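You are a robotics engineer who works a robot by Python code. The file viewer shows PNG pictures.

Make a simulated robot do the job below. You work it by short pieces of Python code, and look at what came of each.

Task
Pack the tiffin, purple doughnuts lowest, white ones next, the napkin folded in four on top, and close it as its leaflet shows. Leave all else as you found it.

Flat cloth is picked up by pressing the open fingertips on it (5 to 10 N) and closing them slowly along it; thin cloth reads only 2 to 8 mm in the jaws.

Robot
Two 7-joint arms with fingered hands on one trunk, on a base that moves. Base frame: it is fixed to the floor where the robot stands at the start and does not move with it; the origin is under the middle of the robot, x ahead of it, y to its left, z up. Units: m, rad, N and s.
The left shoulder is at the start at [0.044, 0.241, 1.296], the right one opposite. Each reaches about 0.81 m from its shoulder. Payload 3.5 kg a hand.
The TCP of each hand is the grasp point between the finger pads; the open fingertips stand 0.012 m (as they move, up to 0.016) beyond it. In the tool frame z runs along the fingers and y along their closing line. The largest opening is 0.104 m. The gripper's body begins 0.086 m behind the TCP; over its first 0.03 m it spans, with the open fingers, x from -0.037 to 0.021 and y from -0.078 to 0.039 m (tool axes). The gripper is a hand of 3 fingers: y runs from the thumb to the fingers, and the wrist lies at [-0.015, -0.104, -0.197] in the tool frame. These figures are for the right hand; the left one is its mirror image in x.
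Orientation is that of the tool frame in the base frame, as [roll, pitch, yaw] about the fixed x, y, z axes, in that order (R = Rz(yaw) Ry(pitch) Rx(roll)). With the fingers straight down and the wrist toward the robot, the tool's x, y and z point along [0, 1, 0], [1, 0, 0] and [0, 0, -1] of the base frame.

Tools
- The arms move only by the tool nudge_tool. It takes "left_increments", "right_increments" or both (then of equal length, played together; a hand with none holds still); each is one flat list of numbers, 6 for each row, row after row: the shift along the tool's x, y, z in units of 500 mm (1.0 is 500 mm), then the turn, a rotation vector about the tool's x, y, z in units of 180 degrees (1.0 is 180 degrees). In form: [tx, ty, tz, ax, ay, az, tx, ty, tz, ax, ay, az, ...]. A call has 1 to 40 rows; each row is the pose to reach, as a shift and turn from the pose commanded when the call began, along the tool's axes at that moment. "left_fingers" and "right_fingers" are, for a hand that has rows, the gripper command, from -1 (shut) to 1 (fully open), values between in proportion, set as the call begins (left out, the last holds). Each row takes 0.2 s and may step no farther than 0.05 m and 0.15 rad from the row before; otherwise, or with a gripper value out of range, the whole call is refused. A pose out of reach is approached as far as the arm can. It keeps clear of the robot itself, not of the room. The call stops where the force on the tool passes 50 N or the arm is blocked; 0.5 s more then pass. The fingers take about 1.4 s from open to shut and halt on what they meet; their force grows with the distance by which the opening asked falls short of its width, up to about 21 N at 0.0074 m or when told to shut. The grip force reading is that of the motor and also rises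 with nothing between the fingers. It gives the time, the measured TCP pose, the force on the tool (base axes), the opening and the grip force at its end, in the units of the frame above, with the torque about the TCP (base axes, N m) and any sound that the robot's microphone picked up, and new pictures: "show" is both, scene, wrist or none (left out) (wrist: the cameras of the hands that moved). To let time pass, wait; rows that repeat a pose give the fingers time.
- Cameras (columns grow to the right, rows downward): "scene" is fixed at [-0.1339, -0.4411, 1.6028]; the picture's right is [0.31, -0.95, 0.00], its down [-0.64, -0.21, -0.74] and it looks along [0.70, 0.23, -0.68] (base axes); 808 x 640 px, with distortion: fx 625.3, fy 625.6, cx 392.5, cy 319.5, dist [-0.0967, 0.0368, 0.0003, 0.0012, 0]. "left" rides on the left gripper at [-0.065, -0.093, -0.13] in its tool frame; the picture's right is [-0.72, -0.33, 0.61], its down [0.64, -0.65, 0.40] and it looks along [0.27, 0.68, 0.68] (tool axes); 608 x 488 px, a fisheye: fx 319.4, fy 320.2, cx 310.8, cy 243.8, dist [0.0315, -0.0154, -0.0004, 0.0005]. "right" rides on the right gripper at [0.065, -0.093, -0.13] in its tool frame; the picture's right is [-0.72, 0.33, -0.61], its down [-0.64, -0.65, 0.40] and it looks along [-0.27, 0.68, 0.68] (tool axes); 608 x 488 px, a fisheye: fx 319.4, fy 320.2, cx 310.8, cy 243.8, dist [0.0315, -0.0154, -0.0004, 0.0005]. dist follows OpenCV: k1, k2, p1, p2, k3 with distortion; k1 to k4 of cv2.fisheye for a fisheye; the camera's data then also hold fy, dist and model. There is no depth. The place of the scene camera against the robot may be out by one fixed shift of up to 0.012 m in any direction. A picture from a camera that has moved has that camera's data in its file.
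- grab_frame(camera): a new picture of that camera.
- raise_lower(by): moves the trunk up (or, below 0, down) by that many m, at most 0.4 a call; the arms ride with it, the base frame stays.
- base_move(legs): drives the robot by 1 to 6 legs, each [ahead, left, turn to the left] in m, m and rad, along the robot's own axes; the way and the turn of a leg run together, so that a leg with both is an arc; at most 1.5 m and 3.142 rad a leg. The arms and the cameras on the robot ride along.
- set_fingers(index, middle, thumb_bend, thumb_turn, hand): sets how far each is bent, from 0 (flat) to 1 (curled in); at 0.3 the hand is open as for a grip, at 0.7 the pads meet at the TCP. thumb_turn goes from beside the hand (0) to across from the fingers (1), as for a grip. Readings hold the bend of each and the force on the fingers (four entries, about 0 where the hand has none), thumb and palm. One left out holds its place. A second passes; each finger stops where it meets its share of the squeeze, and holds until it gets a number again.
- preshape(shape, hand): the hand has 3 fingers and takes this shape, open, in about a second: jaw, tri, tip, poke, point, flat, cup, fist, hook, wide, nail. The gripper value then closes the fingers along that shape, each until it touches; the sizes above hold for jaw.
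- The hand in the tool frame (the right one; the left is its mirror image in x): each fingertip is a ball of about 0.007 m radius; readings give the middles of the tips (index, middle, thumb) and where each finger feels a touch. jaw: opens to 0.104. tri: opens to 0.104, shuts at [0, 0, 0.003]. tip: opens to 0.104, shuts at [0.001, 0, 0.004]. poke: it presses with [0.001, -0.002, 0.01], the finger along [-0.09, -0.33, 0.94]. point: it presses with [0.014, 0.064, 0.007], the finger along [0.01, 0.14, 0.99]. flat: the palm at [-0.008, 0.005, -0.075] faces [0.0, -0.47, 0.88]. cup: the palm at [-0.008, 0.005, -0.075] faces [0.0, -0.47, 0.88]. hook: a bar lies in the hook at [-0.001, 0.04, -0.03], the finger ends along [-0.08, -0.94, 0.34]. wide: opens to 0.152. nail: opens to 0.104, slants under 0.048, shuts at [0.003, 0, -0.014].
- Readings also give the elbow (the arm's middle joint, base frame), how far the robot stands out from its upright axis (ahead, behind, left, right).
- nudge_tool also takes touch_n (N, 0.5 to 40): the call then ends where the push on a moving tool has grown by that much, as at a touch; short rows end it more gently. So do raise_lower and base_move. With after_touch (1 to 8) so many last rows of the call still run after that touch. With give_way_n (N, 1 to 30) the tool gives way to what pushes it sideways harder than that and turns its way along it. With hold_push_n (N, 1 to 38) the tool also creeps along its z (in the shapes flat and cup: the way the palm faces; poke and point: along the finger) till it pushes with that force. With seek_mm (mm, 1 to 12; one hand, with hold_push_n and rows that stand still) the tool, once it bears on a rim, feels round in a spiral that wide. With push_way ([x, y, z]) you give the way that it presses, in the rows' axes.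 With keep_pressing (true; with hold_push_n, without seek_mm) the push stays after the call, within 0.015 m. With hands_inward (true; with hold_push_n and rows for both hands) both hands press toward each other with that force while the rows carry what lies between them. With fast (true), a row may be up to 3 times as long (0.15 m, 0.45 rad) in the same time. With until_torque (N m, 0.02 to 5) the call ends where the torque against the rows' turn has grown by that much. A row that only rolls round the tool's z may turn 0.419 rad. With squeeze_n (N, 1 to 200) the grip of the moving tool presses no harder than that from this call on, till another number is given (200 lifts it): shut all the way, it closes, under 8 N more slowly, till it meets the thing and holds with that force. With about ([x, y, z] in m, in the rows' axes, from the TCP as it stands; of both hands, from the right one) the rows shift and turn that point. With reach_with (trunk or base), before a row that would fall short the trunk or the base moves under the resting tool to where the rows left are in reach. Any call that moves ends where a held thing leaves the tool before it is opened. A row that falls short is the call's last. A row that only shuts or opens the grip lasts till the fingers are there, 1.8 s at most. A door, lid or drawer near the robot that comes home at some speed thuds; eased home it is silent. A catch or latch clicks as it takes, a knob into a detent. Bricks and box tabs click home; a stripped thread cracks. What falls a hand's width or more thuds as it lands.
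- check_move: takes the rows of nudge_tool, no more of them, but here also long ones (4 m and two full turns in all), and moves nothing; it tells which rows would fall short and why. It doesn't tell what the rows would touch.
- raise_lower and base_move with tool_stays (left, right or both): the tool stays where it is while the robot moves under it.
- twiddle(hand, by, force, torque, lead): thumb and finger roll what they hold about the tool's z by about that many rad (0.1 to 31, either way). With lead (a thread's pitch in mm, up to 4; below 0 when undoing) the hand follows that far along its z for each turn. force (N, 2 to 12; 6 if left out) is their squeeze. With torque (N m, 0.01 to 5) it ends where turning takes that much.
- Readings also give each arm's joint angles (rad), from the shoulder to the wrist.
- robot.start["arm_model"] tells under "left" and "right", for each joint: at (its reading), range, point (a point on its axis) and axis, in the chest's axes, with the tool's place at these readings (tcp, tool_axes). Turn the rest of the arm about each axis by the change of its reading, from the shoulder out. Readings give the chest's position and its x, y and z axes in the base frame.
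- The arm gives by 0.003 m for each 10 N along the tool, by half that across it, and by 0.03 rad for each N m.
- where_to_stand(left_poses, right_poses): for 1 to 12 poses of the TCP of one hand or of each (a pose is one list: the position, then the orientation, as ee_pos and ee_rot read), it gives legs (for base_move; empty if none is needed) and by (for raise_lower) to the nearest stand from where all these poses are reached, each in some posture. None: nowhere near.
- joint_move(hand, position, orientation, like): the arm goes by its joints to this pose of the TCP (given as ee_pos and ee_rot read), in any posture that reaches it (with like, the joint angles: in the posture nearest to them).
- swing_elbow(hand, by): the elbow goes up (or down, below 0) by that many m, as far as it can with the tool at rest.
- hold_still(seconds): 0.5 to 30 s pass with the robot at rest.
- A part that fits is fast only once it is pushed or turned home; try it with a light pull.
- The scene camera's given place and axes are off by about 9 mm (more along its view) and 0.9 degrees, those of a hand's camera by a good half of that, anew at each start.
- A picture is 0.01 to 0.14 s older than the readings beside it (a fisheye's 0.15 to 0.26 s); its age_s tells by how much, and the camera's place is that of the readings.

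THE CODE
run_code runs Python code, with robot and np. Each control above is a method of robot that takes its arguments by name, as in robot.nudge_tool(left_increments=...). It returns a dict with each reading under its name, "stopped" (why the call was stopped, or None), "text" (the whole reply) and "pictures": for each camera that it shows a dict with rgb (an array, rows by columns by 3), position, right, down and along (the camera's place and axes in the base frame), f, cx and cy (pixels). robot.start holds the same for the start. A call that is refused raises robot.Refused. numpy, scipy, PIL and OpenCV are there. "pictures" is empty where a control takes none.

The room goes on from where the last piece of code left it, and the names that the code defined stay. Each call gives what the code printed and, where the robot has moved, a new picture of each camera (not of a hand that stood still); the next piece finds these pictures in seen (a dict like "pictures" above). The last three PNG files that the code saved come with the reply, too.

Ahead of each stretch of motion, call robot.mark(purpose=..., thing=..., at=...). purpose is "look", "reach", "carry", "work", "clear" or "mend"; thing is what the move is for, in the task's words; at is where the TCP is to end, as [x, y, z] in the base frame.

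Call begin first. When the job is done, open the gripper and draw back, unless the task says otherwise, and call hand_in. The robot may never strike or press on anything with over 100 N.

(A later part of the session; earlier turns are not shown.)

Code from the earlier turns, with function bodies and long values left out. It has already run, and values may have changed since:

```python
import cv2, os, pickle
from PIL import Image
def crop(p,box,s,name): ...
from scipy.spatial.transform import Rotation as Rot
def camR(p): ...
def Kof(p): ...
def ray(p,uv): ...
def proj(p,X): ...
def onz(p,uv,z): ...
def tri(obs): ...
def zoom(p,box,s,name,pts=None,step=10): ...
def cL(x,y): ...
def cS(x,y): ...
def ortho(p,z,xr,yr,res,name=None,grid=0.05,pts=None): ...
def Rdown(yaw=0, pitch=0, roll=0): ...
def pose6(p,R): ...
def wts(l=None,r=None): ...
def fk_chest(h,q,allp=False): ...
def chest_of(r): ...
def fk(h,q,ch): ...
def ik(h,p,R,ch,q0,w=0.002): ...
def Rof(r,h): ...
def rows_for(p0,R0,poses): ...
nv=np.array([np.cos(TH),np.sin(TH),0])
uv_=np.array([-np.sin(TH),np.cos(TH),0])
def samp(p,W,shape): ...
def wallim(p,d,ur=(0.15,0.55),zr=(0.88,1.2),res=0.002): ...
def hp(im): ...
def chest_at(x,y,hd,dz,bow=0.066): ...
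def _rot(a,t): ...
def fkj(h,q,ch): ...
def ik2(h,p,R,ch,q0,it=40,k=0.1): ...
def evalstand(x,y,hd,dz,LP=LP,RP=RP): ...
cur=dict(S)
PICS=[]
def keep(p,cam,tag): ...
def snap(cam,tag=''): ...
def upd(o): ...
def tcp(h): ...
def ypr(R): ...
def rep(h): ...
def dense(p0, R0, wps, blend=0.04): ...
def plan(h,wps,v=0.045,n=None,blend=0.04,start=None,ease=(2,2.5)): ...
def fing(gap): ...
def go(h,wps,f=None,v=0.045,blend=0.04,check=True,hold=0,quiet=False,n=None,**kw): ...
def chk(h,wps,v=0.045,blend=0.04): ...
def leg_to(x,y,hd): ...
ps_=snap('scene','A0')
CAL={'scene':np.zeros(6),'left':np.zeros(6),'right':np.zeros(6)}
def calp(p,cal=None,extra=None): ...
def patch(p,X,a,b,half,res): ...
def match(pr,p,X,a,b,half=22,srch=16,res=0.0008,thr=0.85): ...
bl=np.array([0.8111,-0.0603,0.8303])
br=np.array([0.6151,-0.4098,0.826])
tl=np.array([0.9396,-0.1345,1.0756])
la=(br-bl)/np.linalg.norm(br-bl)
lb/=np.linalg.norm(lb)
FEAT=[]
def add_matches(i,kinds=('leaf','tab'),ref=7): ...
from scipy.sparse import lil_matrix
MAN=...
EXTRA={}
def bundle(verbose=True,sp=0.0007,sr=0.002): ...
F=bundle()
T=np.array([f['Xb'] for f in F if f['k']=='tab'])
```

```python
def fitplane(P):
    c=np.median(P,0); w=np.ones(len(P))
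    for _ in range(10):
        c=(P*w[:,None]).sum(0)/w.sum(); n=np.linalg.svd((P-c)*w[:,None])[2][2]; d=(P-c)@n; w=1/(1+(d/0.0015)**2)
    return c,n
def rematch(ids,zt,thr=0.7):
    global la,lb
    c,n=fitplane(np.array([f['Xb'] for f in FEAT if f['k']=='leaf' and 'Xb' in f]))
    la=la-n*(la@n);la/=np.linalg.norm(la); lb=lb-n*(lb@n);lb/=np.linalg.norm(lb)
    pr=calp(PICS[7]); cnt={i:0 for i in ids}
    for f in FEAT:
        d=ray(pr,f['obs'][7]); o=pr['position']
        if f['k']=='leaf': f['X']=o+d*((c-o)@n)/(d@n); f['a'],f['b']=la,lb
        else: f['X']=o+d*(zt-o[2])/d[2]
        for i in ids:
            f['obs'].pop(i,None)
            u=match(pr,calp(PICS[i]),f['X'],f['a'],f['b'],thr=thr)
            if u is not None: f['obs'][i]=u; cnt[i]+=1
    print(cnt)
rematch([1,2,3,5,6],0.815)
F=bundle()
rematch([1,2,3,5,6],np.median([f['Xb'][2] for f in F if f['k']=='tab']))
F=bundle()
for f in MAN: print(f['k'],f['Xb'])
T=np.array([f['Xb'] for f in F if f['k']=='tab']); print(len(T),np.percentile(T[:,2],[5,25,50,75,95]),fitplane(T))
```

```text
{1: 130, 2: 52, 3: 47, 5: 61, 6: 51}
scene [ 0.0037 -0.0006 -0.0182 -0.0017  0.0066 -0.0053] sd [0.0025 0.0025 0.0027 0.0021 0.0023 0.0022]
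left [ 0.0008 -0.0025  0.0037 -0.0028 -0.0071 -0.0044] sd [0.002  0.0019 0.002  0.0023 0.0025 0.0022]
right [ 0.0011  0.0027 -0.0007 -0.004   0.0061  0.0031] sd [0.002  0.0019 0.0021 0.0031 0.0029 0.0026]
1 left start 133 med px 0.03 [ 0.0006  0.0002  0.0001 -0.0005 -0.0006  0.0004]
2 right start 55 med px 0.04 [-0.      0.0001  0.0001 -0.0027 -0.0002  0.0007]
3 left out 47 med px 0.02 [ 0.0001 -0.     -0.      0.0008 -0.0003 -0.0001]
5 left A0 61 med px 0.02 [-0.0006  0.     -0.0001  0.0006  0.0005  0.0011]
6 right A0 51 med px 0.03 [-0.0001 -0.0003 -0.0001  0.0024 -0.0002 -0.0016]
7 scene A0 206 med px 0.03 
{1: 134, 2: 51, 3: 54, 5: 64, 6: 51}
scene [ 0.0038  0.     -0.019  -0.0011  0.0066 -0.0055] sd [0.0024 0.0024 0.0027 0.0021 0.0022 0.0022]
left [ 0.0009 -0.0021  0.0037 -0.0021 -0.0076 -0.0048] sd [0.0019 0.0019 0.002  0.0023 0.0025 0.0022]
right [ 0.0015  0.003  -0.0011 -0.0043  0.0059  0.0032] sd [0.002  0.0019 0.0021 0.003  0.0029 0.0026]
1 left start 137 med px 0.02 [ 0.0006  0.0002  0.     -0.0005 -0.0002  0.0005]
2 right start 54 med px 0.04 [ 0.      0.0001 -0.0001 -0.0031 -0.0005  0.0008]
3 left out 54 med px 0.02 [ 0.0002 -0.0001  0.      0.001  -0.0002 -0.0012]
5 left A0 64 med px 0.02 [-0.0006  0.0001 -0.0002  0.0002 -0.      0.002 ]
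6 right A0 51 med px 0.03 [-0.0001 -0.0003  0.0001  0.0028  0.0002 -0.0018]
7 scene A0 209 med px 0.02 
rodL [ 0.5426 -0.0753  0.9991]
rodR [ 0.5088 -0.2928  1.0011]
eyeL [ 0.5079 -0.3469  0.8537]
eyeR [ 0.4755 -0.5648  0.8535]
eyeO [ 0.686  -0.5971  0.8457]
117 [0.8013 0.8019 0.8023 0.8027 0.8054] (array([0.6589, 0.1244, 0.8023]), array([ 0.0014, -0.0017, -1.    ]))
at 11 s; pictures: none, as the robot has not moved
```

```python
def C(i): 
    if i<0: i+=len(PICS)
    return calp(PICS[i],None,EXTRA.get(i))
ZT=0.801
ims=[ortho(C(i),0.825,(0.91,1.07),(-0.07,0.36),0.0004,grid=0.02) for i in(7,3,5)]
Image.fromarray(np.vstack(ims)).save('a.png')
ims=[ortho(C(i),0.856,(0.42,0.62),(-0.6,-0.04),0.0004,grid=0.02) for i in(7,1,6)]
Image.fromarray(np.vstack(ims)).save('b.png')
zoom(PICS[5],(380,20,608,230),5,'c.png')
```

```text
at 11 s; pictures: a.png, b.png, c.png
```

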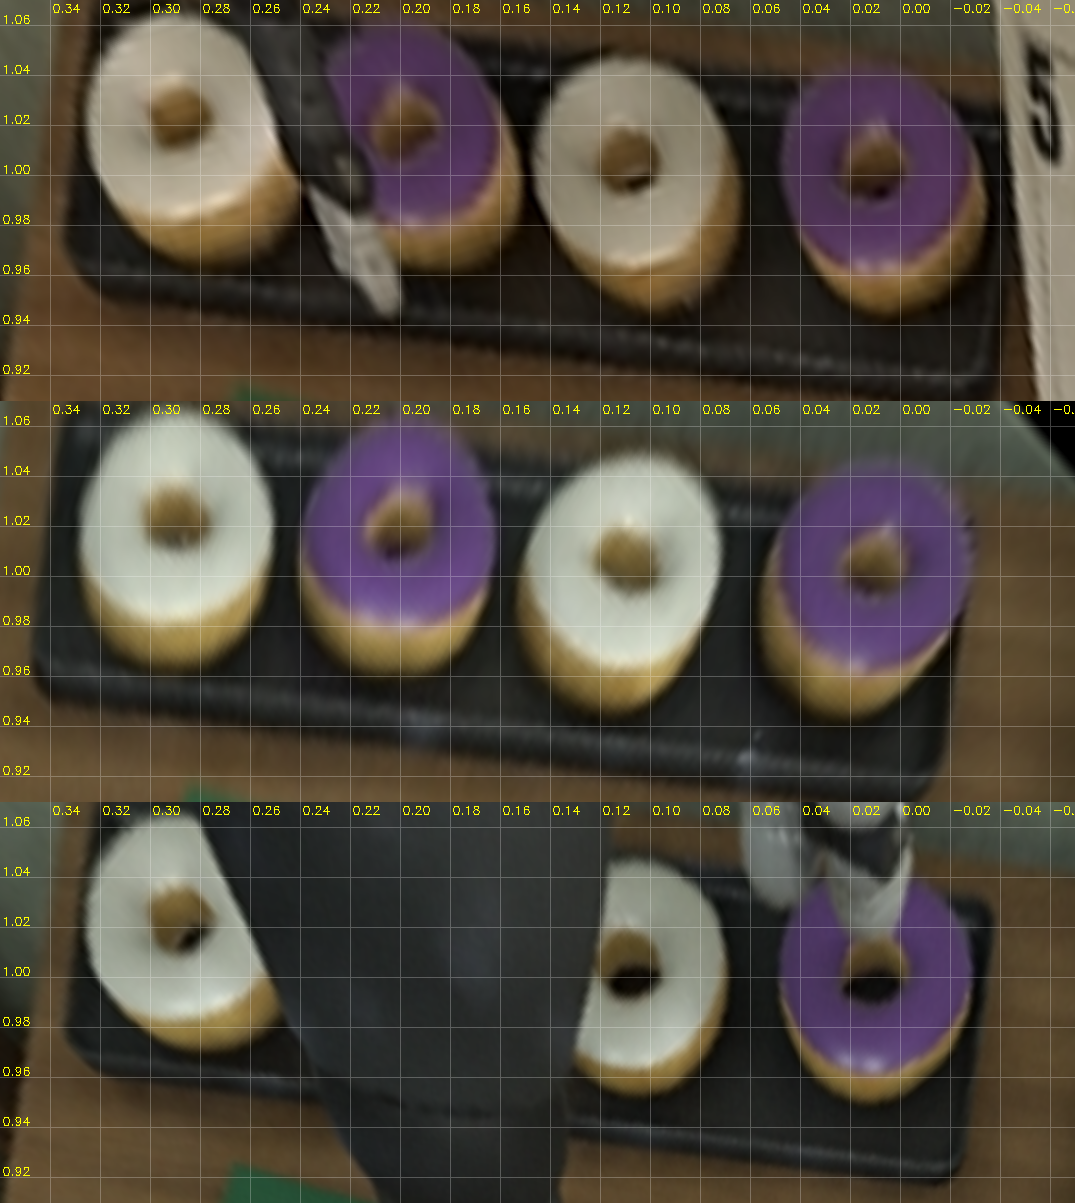

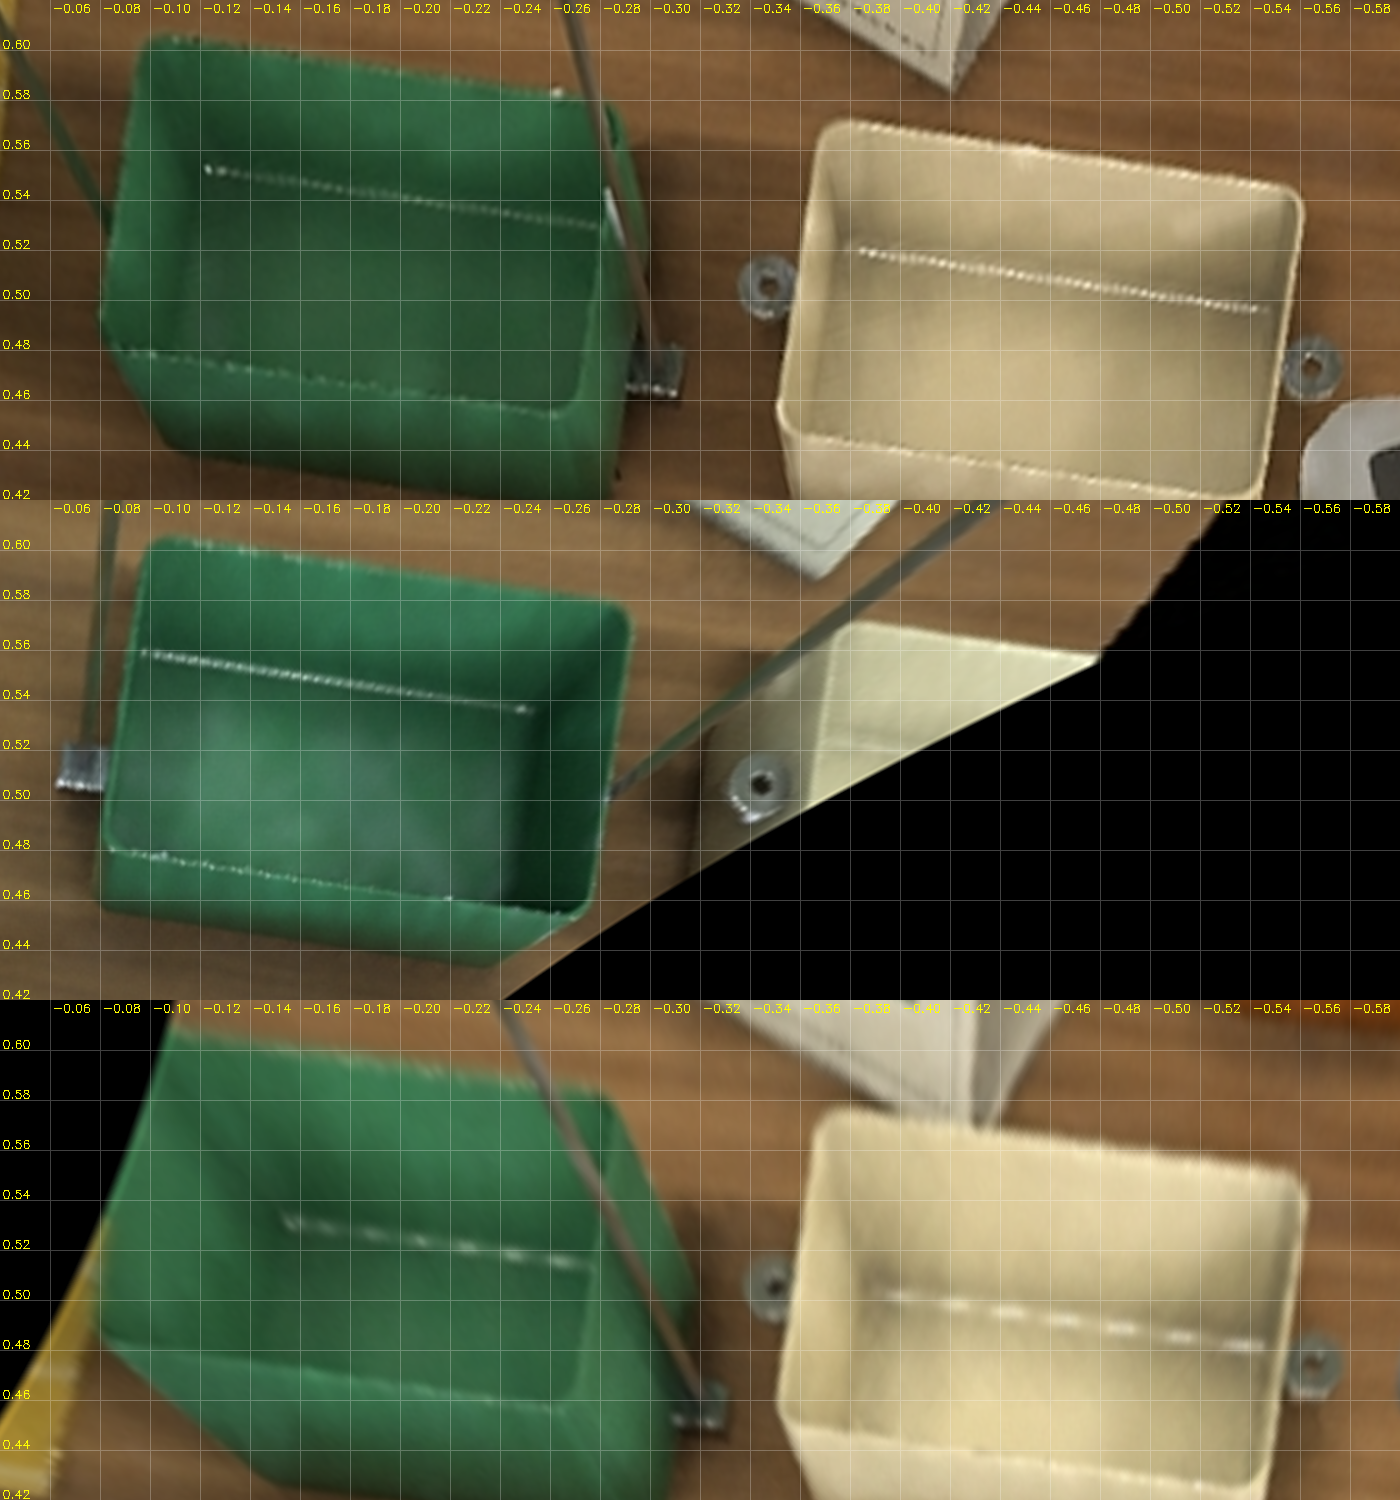

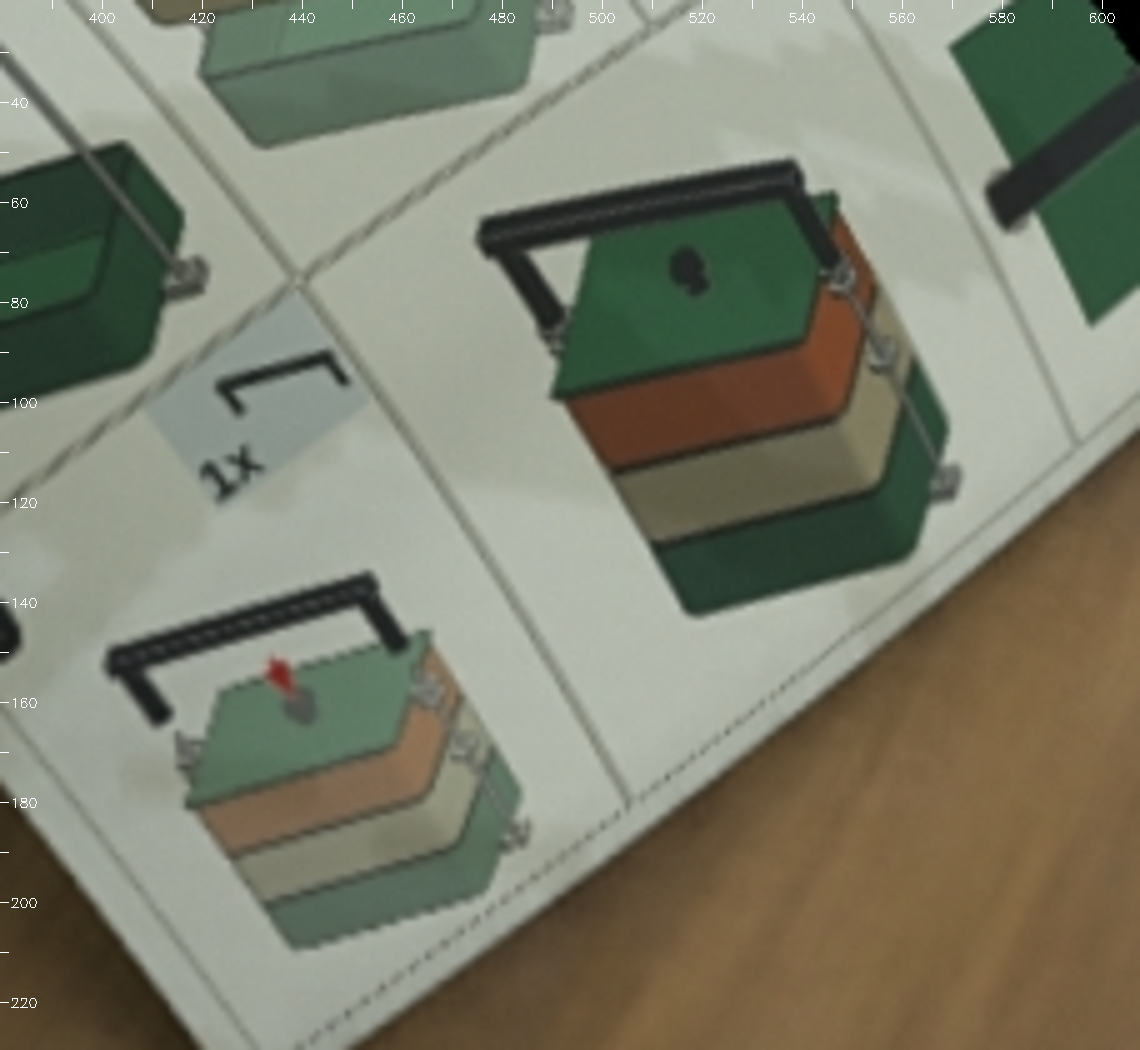

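```python
def torus_pts(c,Rm=0.026,r=0.0135,h=0.0125,R=np.eye(3)):
    a,b=np.meshgrid(np.linspace(0,2*np.pi,90),np.linspace(0,2*np.pi,40))
    return np.array(c)+np.c_[((Rm+r*np.cos(b))*np.cos(a)).ravel(),((Rm+r*np.cos(b))*np.sin(a)).ravel(),(h*np.sin(b)).ravel()]@R.T
def view(p,X,halfpx,s,curves=(),sil=(),pts=()):
    c=proj(p,np.array(X,float)) if len(X)==3 else np.array(X,float); hx,hy=(halfpx,halfpx) if np.isscalar(halfpx) else halfpx
    x0,y0=int(round(c[0]))-hx,int(round(c[1]))-hy
    M=np.array([[s,0,(-x0+.5)*s-.5],[0,s,(-y0+.5)*s-.5]],float)
    im=cv2.warpAffine(p['rgb'],M,(int(2*hx*s),int(2*hy*s)),flags=cv2.INTER_CUBIC)
    T=lambda u:(u@M[:,:2].T+M[:,2])
    for cu in curves: cv2.polylines(im,[(T(proj(p,np.array(cu)))*16).astype(np.int32)],False,(255,0,0),1,cv2.LINE_AA,4)
    for P in sil: cv2.polylines(im,[cv2.convexHull((T(proj(p,P))*16).astype(np.int32))],True,(0,255,255),1,cv2.LINE_AA,4)
    for P in pts:
        q=T(proj(p,np.array(P,float))); cv2.drawMarker(im,(int(round(q[0])),int(round(q[1]))),(255,0,255),cv2.MARKER_CROSS,8,1)
    cv2.putText(im,'%s %d,%d x%g'%(p['cam'],x0,y0,s),(4,14),0,.45,(255,255,0),1)
    return im
def sheet(ims,name,cols=3):
    h=max(i.shape[0] for i in ims);w=max(i.shape[1] for i in ims); rows=(len(ims)+cols-1)//cols
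    o=np.zeros((rows*h,min(cols,len(ims))*w,3),np.uint8)
    for k,i in enumerate(ims): o[k//cols*h:k//cols*h+i.shape[0],k%cols*w:k%cols*w+i.shape[1]]=i
    Image.fromarray(o).save(name)
DN={'p1':np.array([0.998,0.011,0.8175]),'w1':np.array([1.0,0.109,0.8175]),'p2':np.array([1.016,0.2005,0.8175]),'w2':np.array([1.019,0.289,0.8175])}
tor=[torus_pts(c) for c in DN.values()]
sheet([view(C(4),(1.01,0.15,0.82),(85,40),7,sil=tor),view(C(3),(1.01,0.15,0.82),(85,50),7,sil=tor)],'a.png',1)
sheet([view(C(5),(1.0,0.06,0.82),(70,80),6,sil=tor)],'b.png')
def rrect(c,yaw,Lh=0.0975,Wh=0.064,r=0.012,R=None):
    P=[]
    for k,(sx,sy) in enumerate([(1,1),(-1,1),(-1,-1),(1,-1)]):
        for t in np.linspace(0,np.pi/2,6)+k*np.pi/2: P.append([sx*(Wh-r)+r*np.cos(t),sy*(Lh-r)+r*np.sin(t),0])
    P=np.array(P+P[:1]); P=np.concatenate([np.linspace(P[i],P[i+1],8 if np.linalg.norm(P[i]-P[i+1])>0.02 else 2) for i in range(len(P)-1)])
    if R is None: R=Rot.from_euler('z',yaw,degrees=True).as_matrix()
    return np.array(c)+P@R.T
G=np.array([0.5257,-0.184,0.858]); GY=-8.8
CR=np.array([0.4917,-0.456,0.859]); CY=-8.5
cv=[rrect(G,GY),rrect(CR,CY)]
sheet([view(C(7),(0.51,-0.32,0.85),(165,100),4,curves=cv),view(C(1),G,(110,100),4,curves=cv)],'c.png',1)
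for k,yw in(('p1',-22),('p2',-12),('w1',-15),('w2',-5)): chk('left',[(DN[k]+[0,0,0.06],Rdown(yw)),(DN[k]+[0,0,0.002],Rdown(yw))])
```

```text
9 left hand would fall short: row 8, 9 (row 8: the arm is stretched; short by 0.018 m and 0.0 rad; the last pose is in reach with the trunk moved by -0.1 m; with reach_with the robot looks for a place from which the rows are in reach)
10 left hand would fall short: row 10 (row 10: the arm is stretched; short by 0.008 m and 0.0 rad; the last pose is in reach with the trunk moved by -0.1 m; with reach_with the robot looks for a place from which the rows are in reach)
9 every row is in reach
11 left hand would fall short: row 10, 11 (row 10: the arm is stretched; short by 0.019 m and 0.0 rad; the last pose is in reach with the trunk moved by -0.15 m; with reach_with the robot looks for a place from which the rows are in reach)
at 11 s; pictures: scene, a.png, b.png, c.png
```

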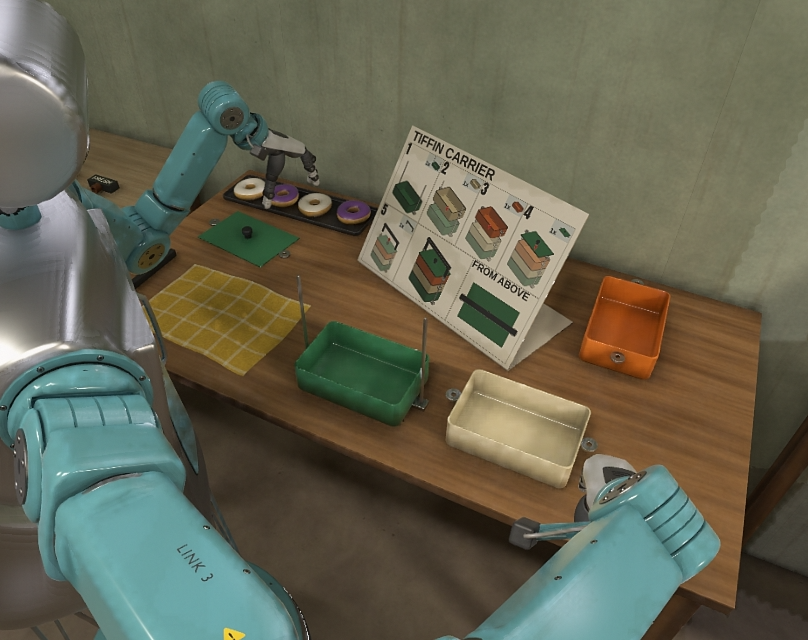

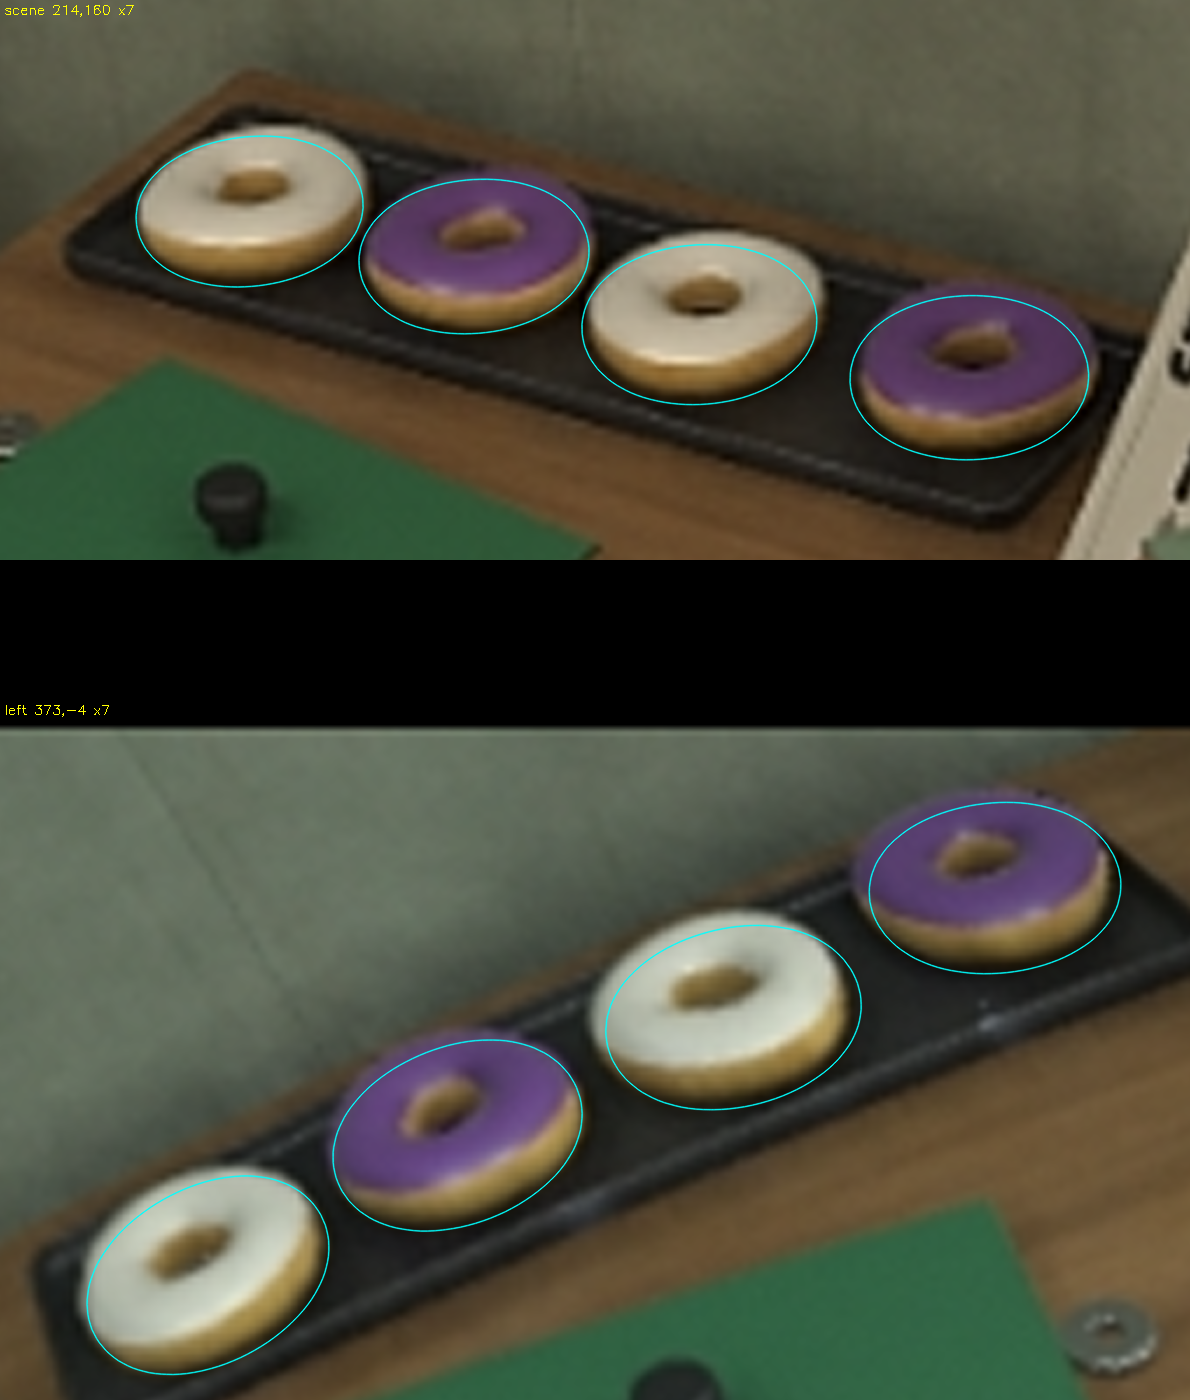

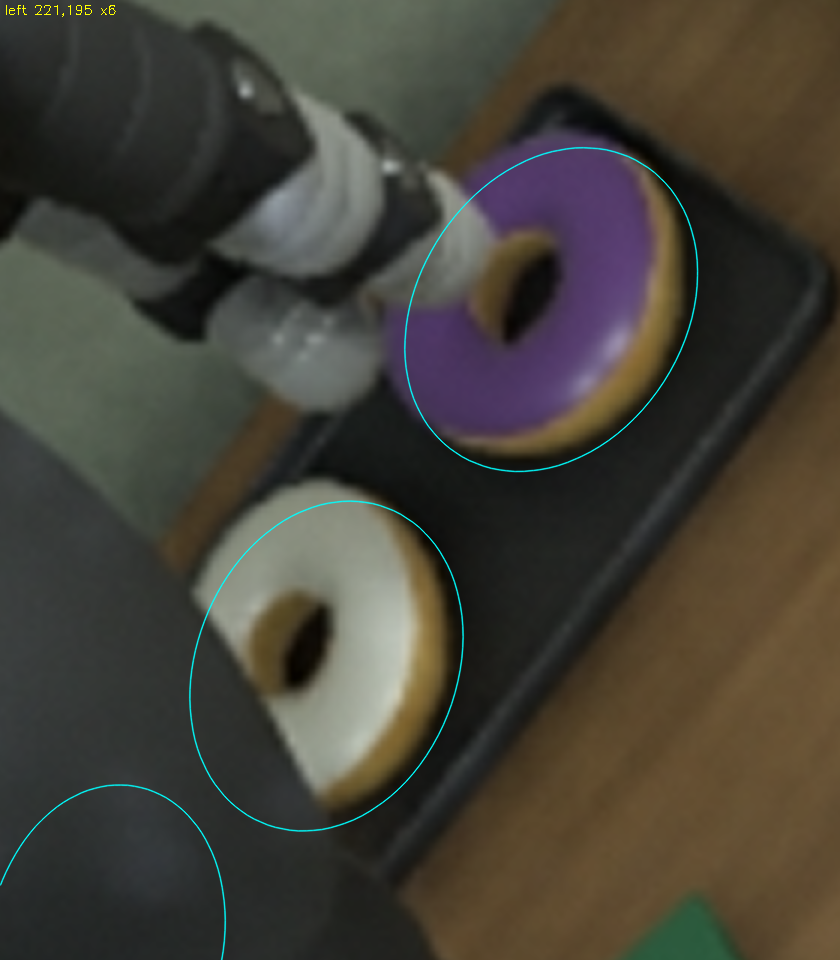

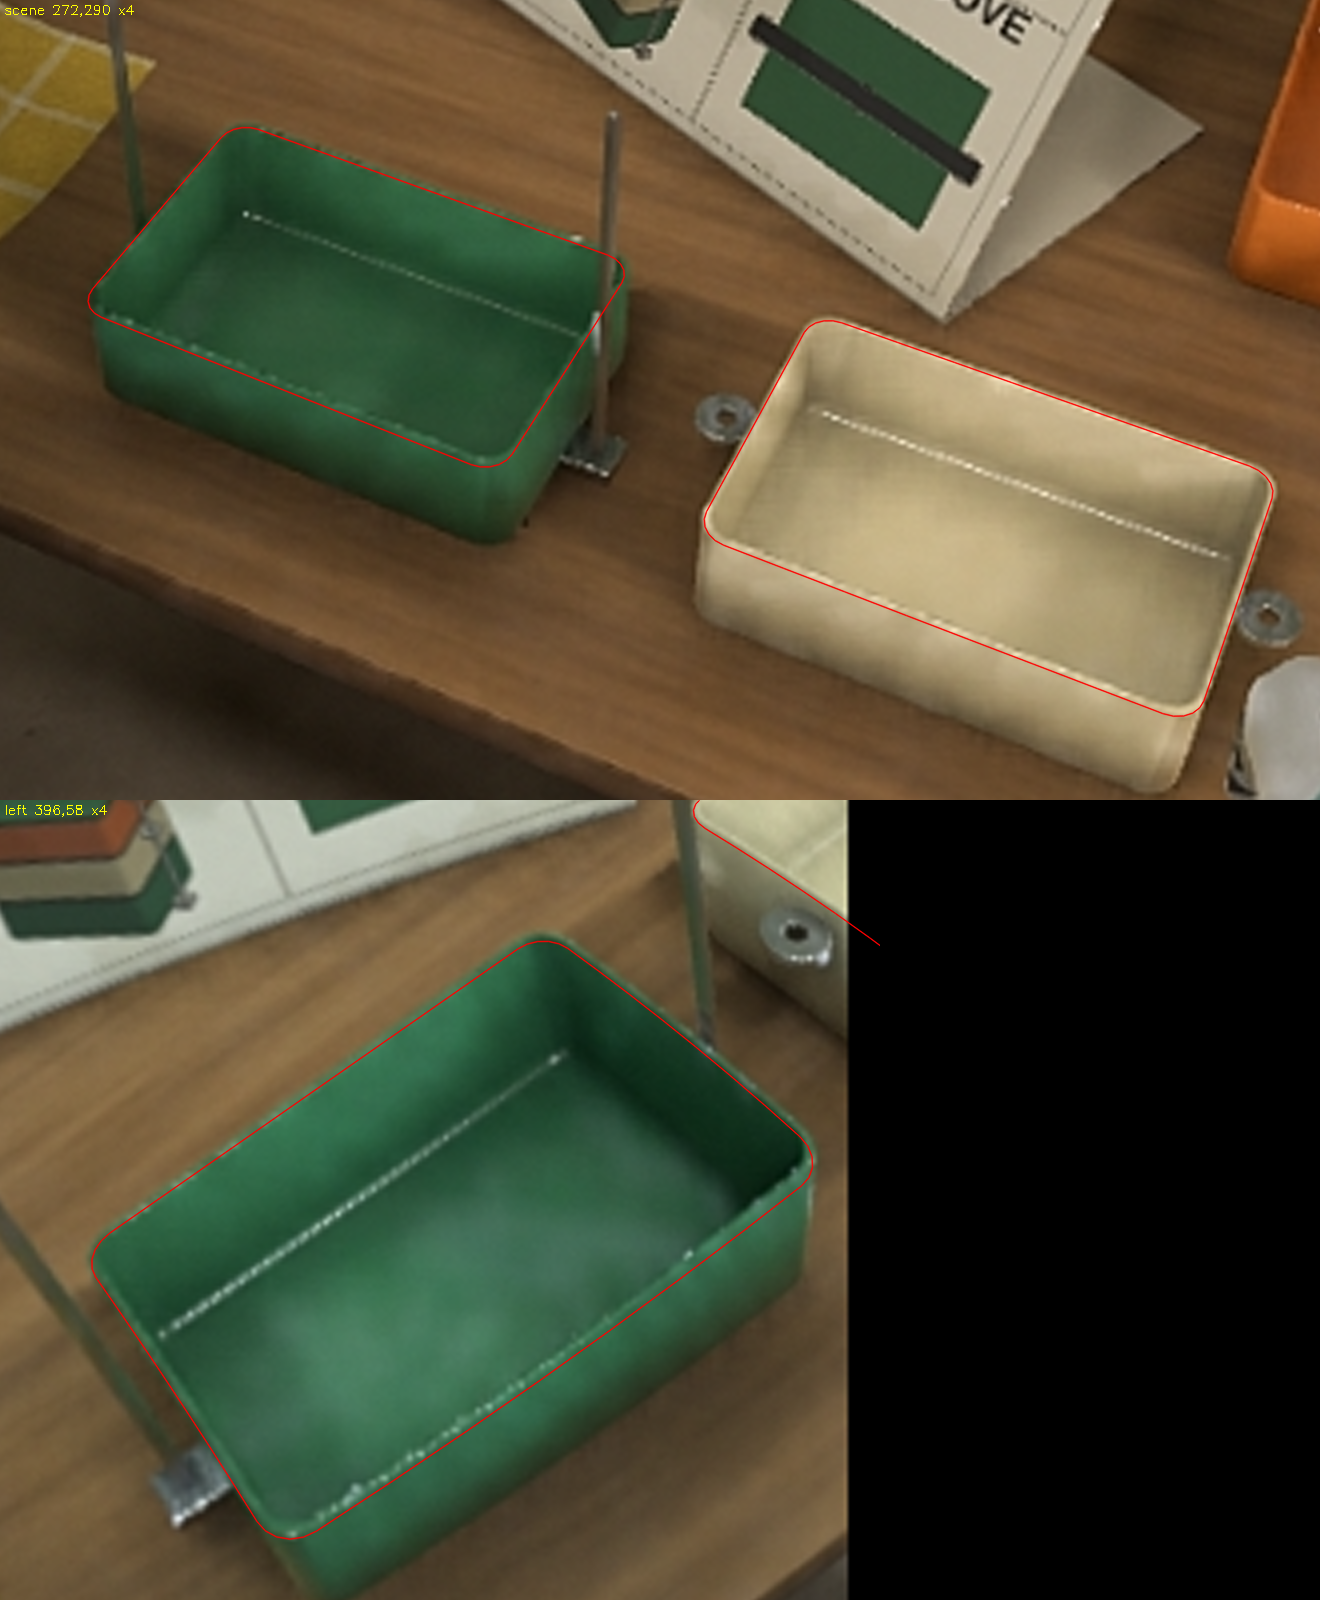

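```python
for k in DN: DN[k]=DN[k]+[0.005,0.001,0.0005]
print('tray corner',tri([(C(5),(221+828/6-.5,195+268/6-.5)),(C(3),(370+564/3.2-.5,100/3.2-.5)),(C(4),(214+1005/7-.5,160+503/7-.5))]))
d=ray(C(7),(200,460)); o=C(7)['position']; w=np.array([0.1634,0.0711])-o[:2]; t=w@d[:2]/(d[:2]@d[:2]); print('body silhouette',np.linalg.norm(w-t*d[:2]),(o+t*d))
robot.mark(purpose='reach',thing='purple doughnut',at=[1.003,0.012,0.825])
upd(robot.base_move(legs=[leg_to(0.207,0.071,np.degrees(cur['robot x, y, heading'][2]))])); print(cur['stopped'],cur['robot x, y, heading'],cur['time'])
go('left',[(DN['p1']+[-0.02,0.005,0.09],Rdown(-24)),(DN['p1']+[0,0,0.045],Rdown(-24))],f=fing(0.1))
snap('left','over p1'); snap('scene','over p1')
tor=[torus_pts(c) for c in DN.values()]
sheet([view(C(-2),DN['p1'],(150,130),3.5,sil=tor[:2])],'a.png')
print(cur['left_fingertips'])
```

```text
tray corner (array([ 0.9369, -0.0241,  0.8111]), [[-0.7, 0.9], [-0.3, -1.4], [0.1, 1.3]])
body silhouette 0.1433907469755984 [ 0.2658 -0.0293  0.8571]
None [0.2036, 0.0717, -0.734] 12.3
left t=14.2 stop: None | p [1.0009 0.0126 0.8632] ypr [-24.17  -0.15  -0.06] F [0.5, 0.4, -0.6] M [0.02, -0.03, 0.01] gap 0.0978 grip 0.0 ff [0.1, 0.1, 0.0, 0.0, 0.0, 0.1] elbow [0.6563, 0.1738, 1.0411] q [ 0.87  0.48  0.02  0.93  0.33 -1.1   0.01]
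    ["left joints allow a turn about the tool's z of: [0.524, -1.047]"]
[[-0.0063, 0.0559, 0.0039], [0.0115, 0.0575, 0.0045], [0.0004, -0.0576, 0.0018]]
at 14 s; pictures: scene, right, left, a.png
```

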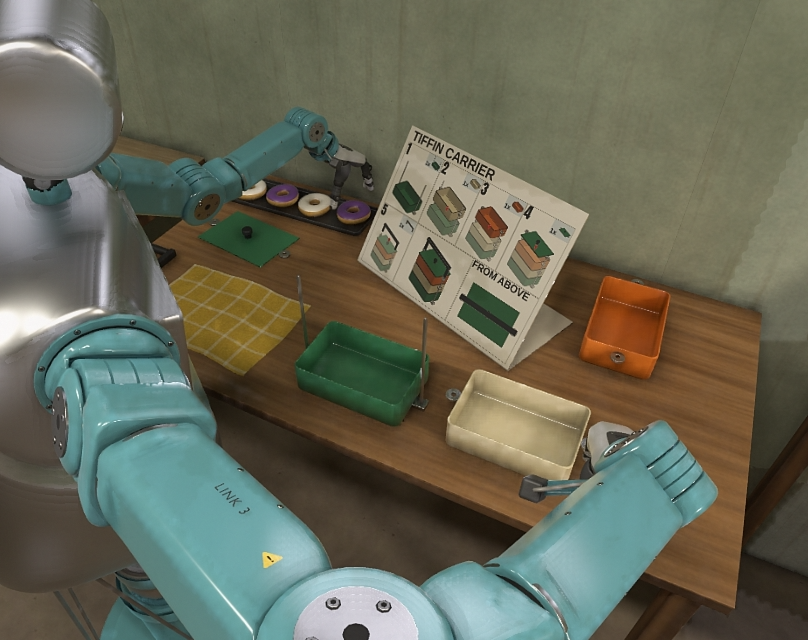

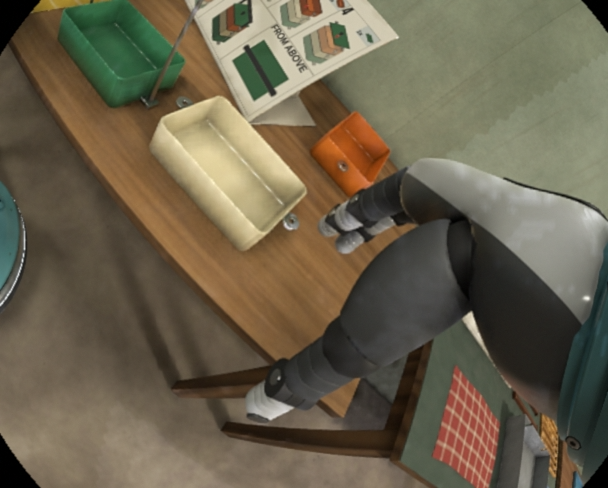

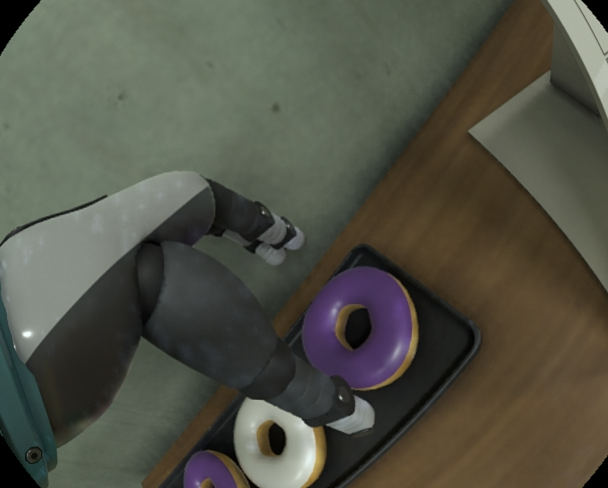

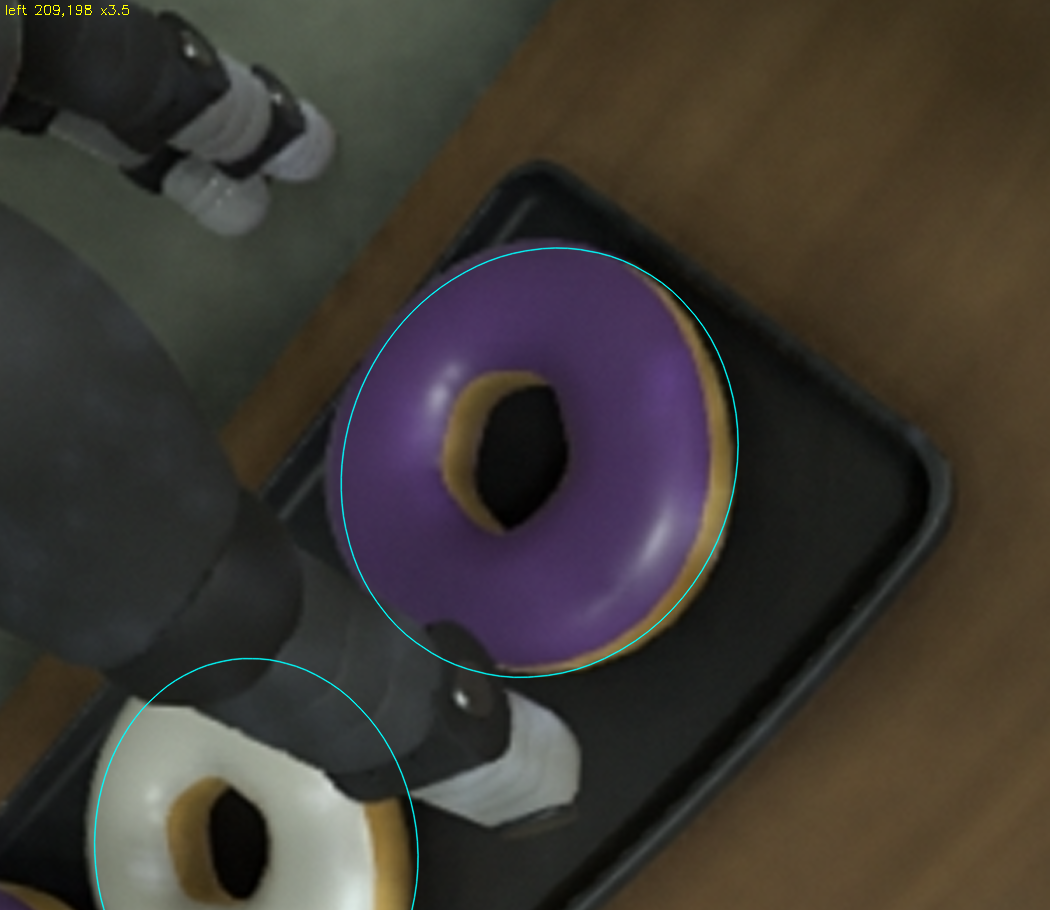

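```python
def grip(h,f=-1,n=1,**kw):
    o=upd(robot.nudge_tool(**{h+'_increments':[0.0]*6*n,h+'_fingers':f},**kw)); rep(h); print('   tips',cur[h+'_fingertips']); return o
go('left',[((1.004,0.0125,0.825),Rdown(-24))],v=0.015,touch_n=4)
grip('left',-1,squeeze_n=7)
snap('left','p1 held')
```

```text
left t=16.2 stop: None | p [1.0034 0.0112 0.827 ] ypr [-24.17  -0.03  -0.06] F [0.3, 0.2, -0.3] M [0.02, 0.02, 0.02] gap 0.0978 grip 0.1 ff [0.0, 0.0, 0.0, 0.1, 0.0, 0.0] elbow [0.6507, 0.1689, 1.0414] q [ 0.89  0.46  0.01  0.78  0.33 -0.96 -0.02]
    ["left joints allow a turn about the tool's z of: [0.349, -0.873]"]
left t=18.2 stop: None | p [1.0035 0.0112 0.8275] ypr [-24.17  -0.03  -0.06] F [0.1, 0.4, 2.1] M [0.03, -0.03, 0.0] gap 0.076 grip 7.2 ff [0.9, 3.1, 0.0, 0.0, 3.8, 0.1] elbow [0.6507, 0.1689, 1.0414] q [ 0.88  0.46  0.01  0.79  0.33 -0.96 -0.02]
    ["left joints allow a turn about the tool's z of: [0.349, -0.873]"]
   tips [[-0.0048, 0.0457, 0.0058], [0.0112, 0.044, 0.0043], [-0.0012, -0.0396, 0.0033]]
at 18 s; pictures: scene, left
```

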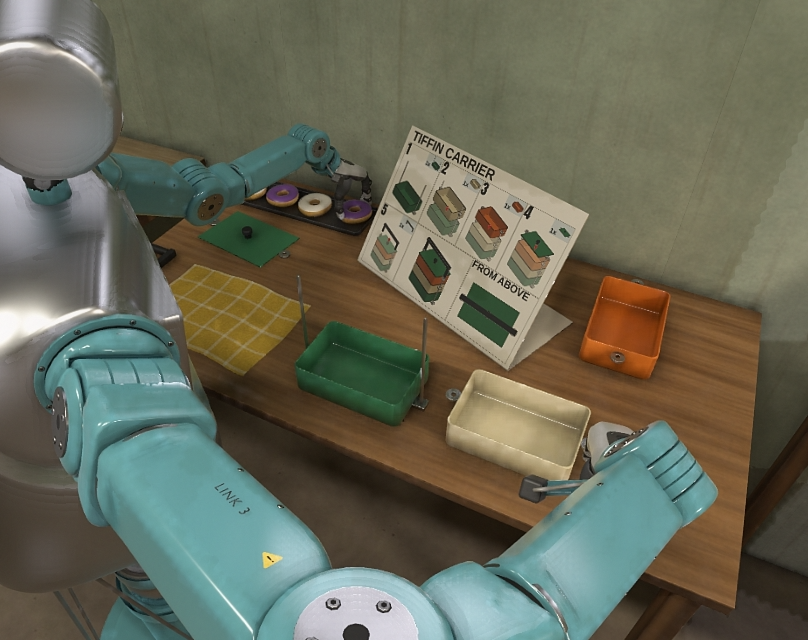

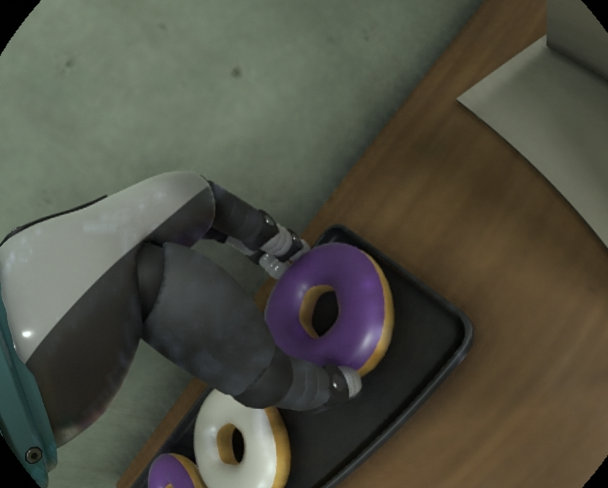

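```python
def intool(p,uv,x):
    d=p['tR'].T@ray(p,uv); o=p['tR'].T@(p['position']-p['tp']); return o+d*(x-o[0])/d[0]
p=C(-1)
tips=[p['tp']+p['tR']@t for t in p['tips']]
sheet([view(p,(290,290),(110,135),4,pts=tips)],'a.png')
print('index screw',intool(p,(268,222),-0.014),intool(p,(303,244),-0.012),'thumb screw',intool(p,(334,382),-0.011))
snap('scene','p1 held'); q=C(-1)
_,_,P,_=fkj('left',cur['left_joint angles'],chest_of(cur))
sheet([view(q,P[5],(130,90),5,pts=list(P[2:])+tips)],'b.png')
def segd(a,b,X):
    t=np.clip((X-a)@(b-a)/((b-a)@(b-a)),0,1); return np.linalg.norm(a+t[:,None]*(b-a)-X,axis=1).min()
RODL=np.array([0.5426,-0.0753,1.0]);RODR=np.array([0.5088,-0.2928,1.0])
def rodpts(): return np.array([[r[0],r[1],z] for r in(RODL,RODR) for z in np.arange(0.86,1.003,0.01)])
def boxpt(u,v,z): 
    a=np.radians(GY); return np.array([G[0]+v*np.cos(a)-u*np.sin(a),G[1]+v*np.sin(a)+u*np.cos(a),z])
ch=chest_of(cur)
for u,ph,ro in[(-0.042,-38,0),(-0.042,-25,0),(-0.042,25,0),(0.042,-38,0),(0.042,-25,0),(0.042,-25,10),(0.042,-25,-10),(0.042,0,0),(0.042,25,0),(0.042,35,0)]:
    R=Rdown(GY+ph,0,ro); X=boxpt(u,0,0.826)
    qq,e,m,P=ik2('left',X,R,ch,[0.6,0.3,-1.0,1.9,0.1,-1.5,0.95])
    cam=X+R@np.array([-0.065,-0.093,-0.13])
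    print(u,ph,ro,'err %.3f m %.2f'%(e,m),'elbow',P[3].round(2),'forearm %.3f wrist %.3f hand %.3f cam %.3f'%(segd(P[3],P[5],rodpts()),np.linalg.norm(rodpts()-P[5],axis=1).min(),segd(P[5],X+R@[0.008,-0.02,-0.1],rodpts()),np.linalg.norm(rodpts()-cam,axis=1).min()),'wrist',P[5].round(2),qq.round(2))
```

```text
index screw [-0.014   0.0303 -0.0399] [-0.012   0.0355 -0.0084] thumb screw [-0.011  -0.0506 -0.0309]
-0.042 -38 0 err 0.000 m 0.43 elbow [0.54 0.12 0.96] forearm 0.060 wrist 0.108 hand 0.087 cam 0.135 wrist [ 0.46 -0.14  1.02] [ 0.63  0.16 -1.1   1.83 -0.02 -1.57  1.03]
-0.042 -25 0 err 0.000 m 0.31 elbow [0.51 0.11 0.95] forearm 0.076 wrist 0.131 hand 0.085 cam 0.122 wrist [ 0.44 -0.15  1.02] [ 0.58  0.06 -1.05  1.77 -0.17 -1.7   1.15]
-0.042 25 0 err 0.000 m 0.01 elbow [0.42 0.03 0.97] forearm 0.110 wrist 0.110 hand 0.070 cam 0.064 wrist [ 0.41 -0.24  1.02] [ 0.51 -0.35 -0.8   1.35 -0.62 -2.    1.64]
0.042 -38 0 err 0.000 m 0.39 elbow [0.56 0.2  0.95] forearm 0.077 wrist 0.077 hand 0.044 cam 0.129 wrist [ 0.47 -0.06  1.02] [ 0.47  0.39 -1.04  2.12 -0.04 -1.6   1.01]
0.042 -25 0 err 0.000 m 0.27 elbow [0.52 0.19 0.93] forearm 0.089 wrist 0.092 hand 0.053 cam 0.142 wrist [ 0.45 -0.07  1.02] [ 0.39  0.26 -0.98  2.08 -0.21 -1.73  1.09]
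0.042 -25 10 err 0.000 m 0.15 elbow [0.5  0.16 0.93] forearm 0.099 wrist 0.113 hand 0.072 cam 0.162 wrist [ 0.43 -0.1   1.02] [ 0.41  0.15 -1.    1.99 -0.34 -1.86  0.95]
0.042 -25 -10 err 0.000 m 0.36 elbow [0.53 0.22 0.94] forearm 0.079 wrist 0.079 hand 0.033 cam 0.122 wrist [ 0.47 -0.04  1.02] [ 0.35  0.37 -0.94  2.15 -0.11 -1.56  1.2 ]
0.042 0 0 err 0.000 m 0.15 elbow [0.43 0.15 0.92] forearm 0.112 wrist 0.119 hand 0.063 cam 0.127 wrist [ 0.43 -0.11  1.02] [ 0.23 -0.04 -0.81  1.95 -0.61 -1.86  1.15]
0.042 25 0 err 0.000 m 0.09 elbow [0.37 0.1  0.94] forearm 0.131 wrist 0.143 hand 0.073 cam 0.078 wrist [ 0.43 -0.16  1.02] [ 0.17 -0.31 -0.64  1.76 -0.93 -1.91  1.33]
0.042 35 0 err 0.000 m 0.02 elbow [0.36 0.08 0.95] forearm 0.134 wrist 0.143 hand 0.076 cam 0.060 wrist [ 0.43 -0.18  1.02] [ 0.2  -0.38 -0.59  1.68 -0.99 -1.96  1.45]
at 18 s; pictures: a.png, b.png
```

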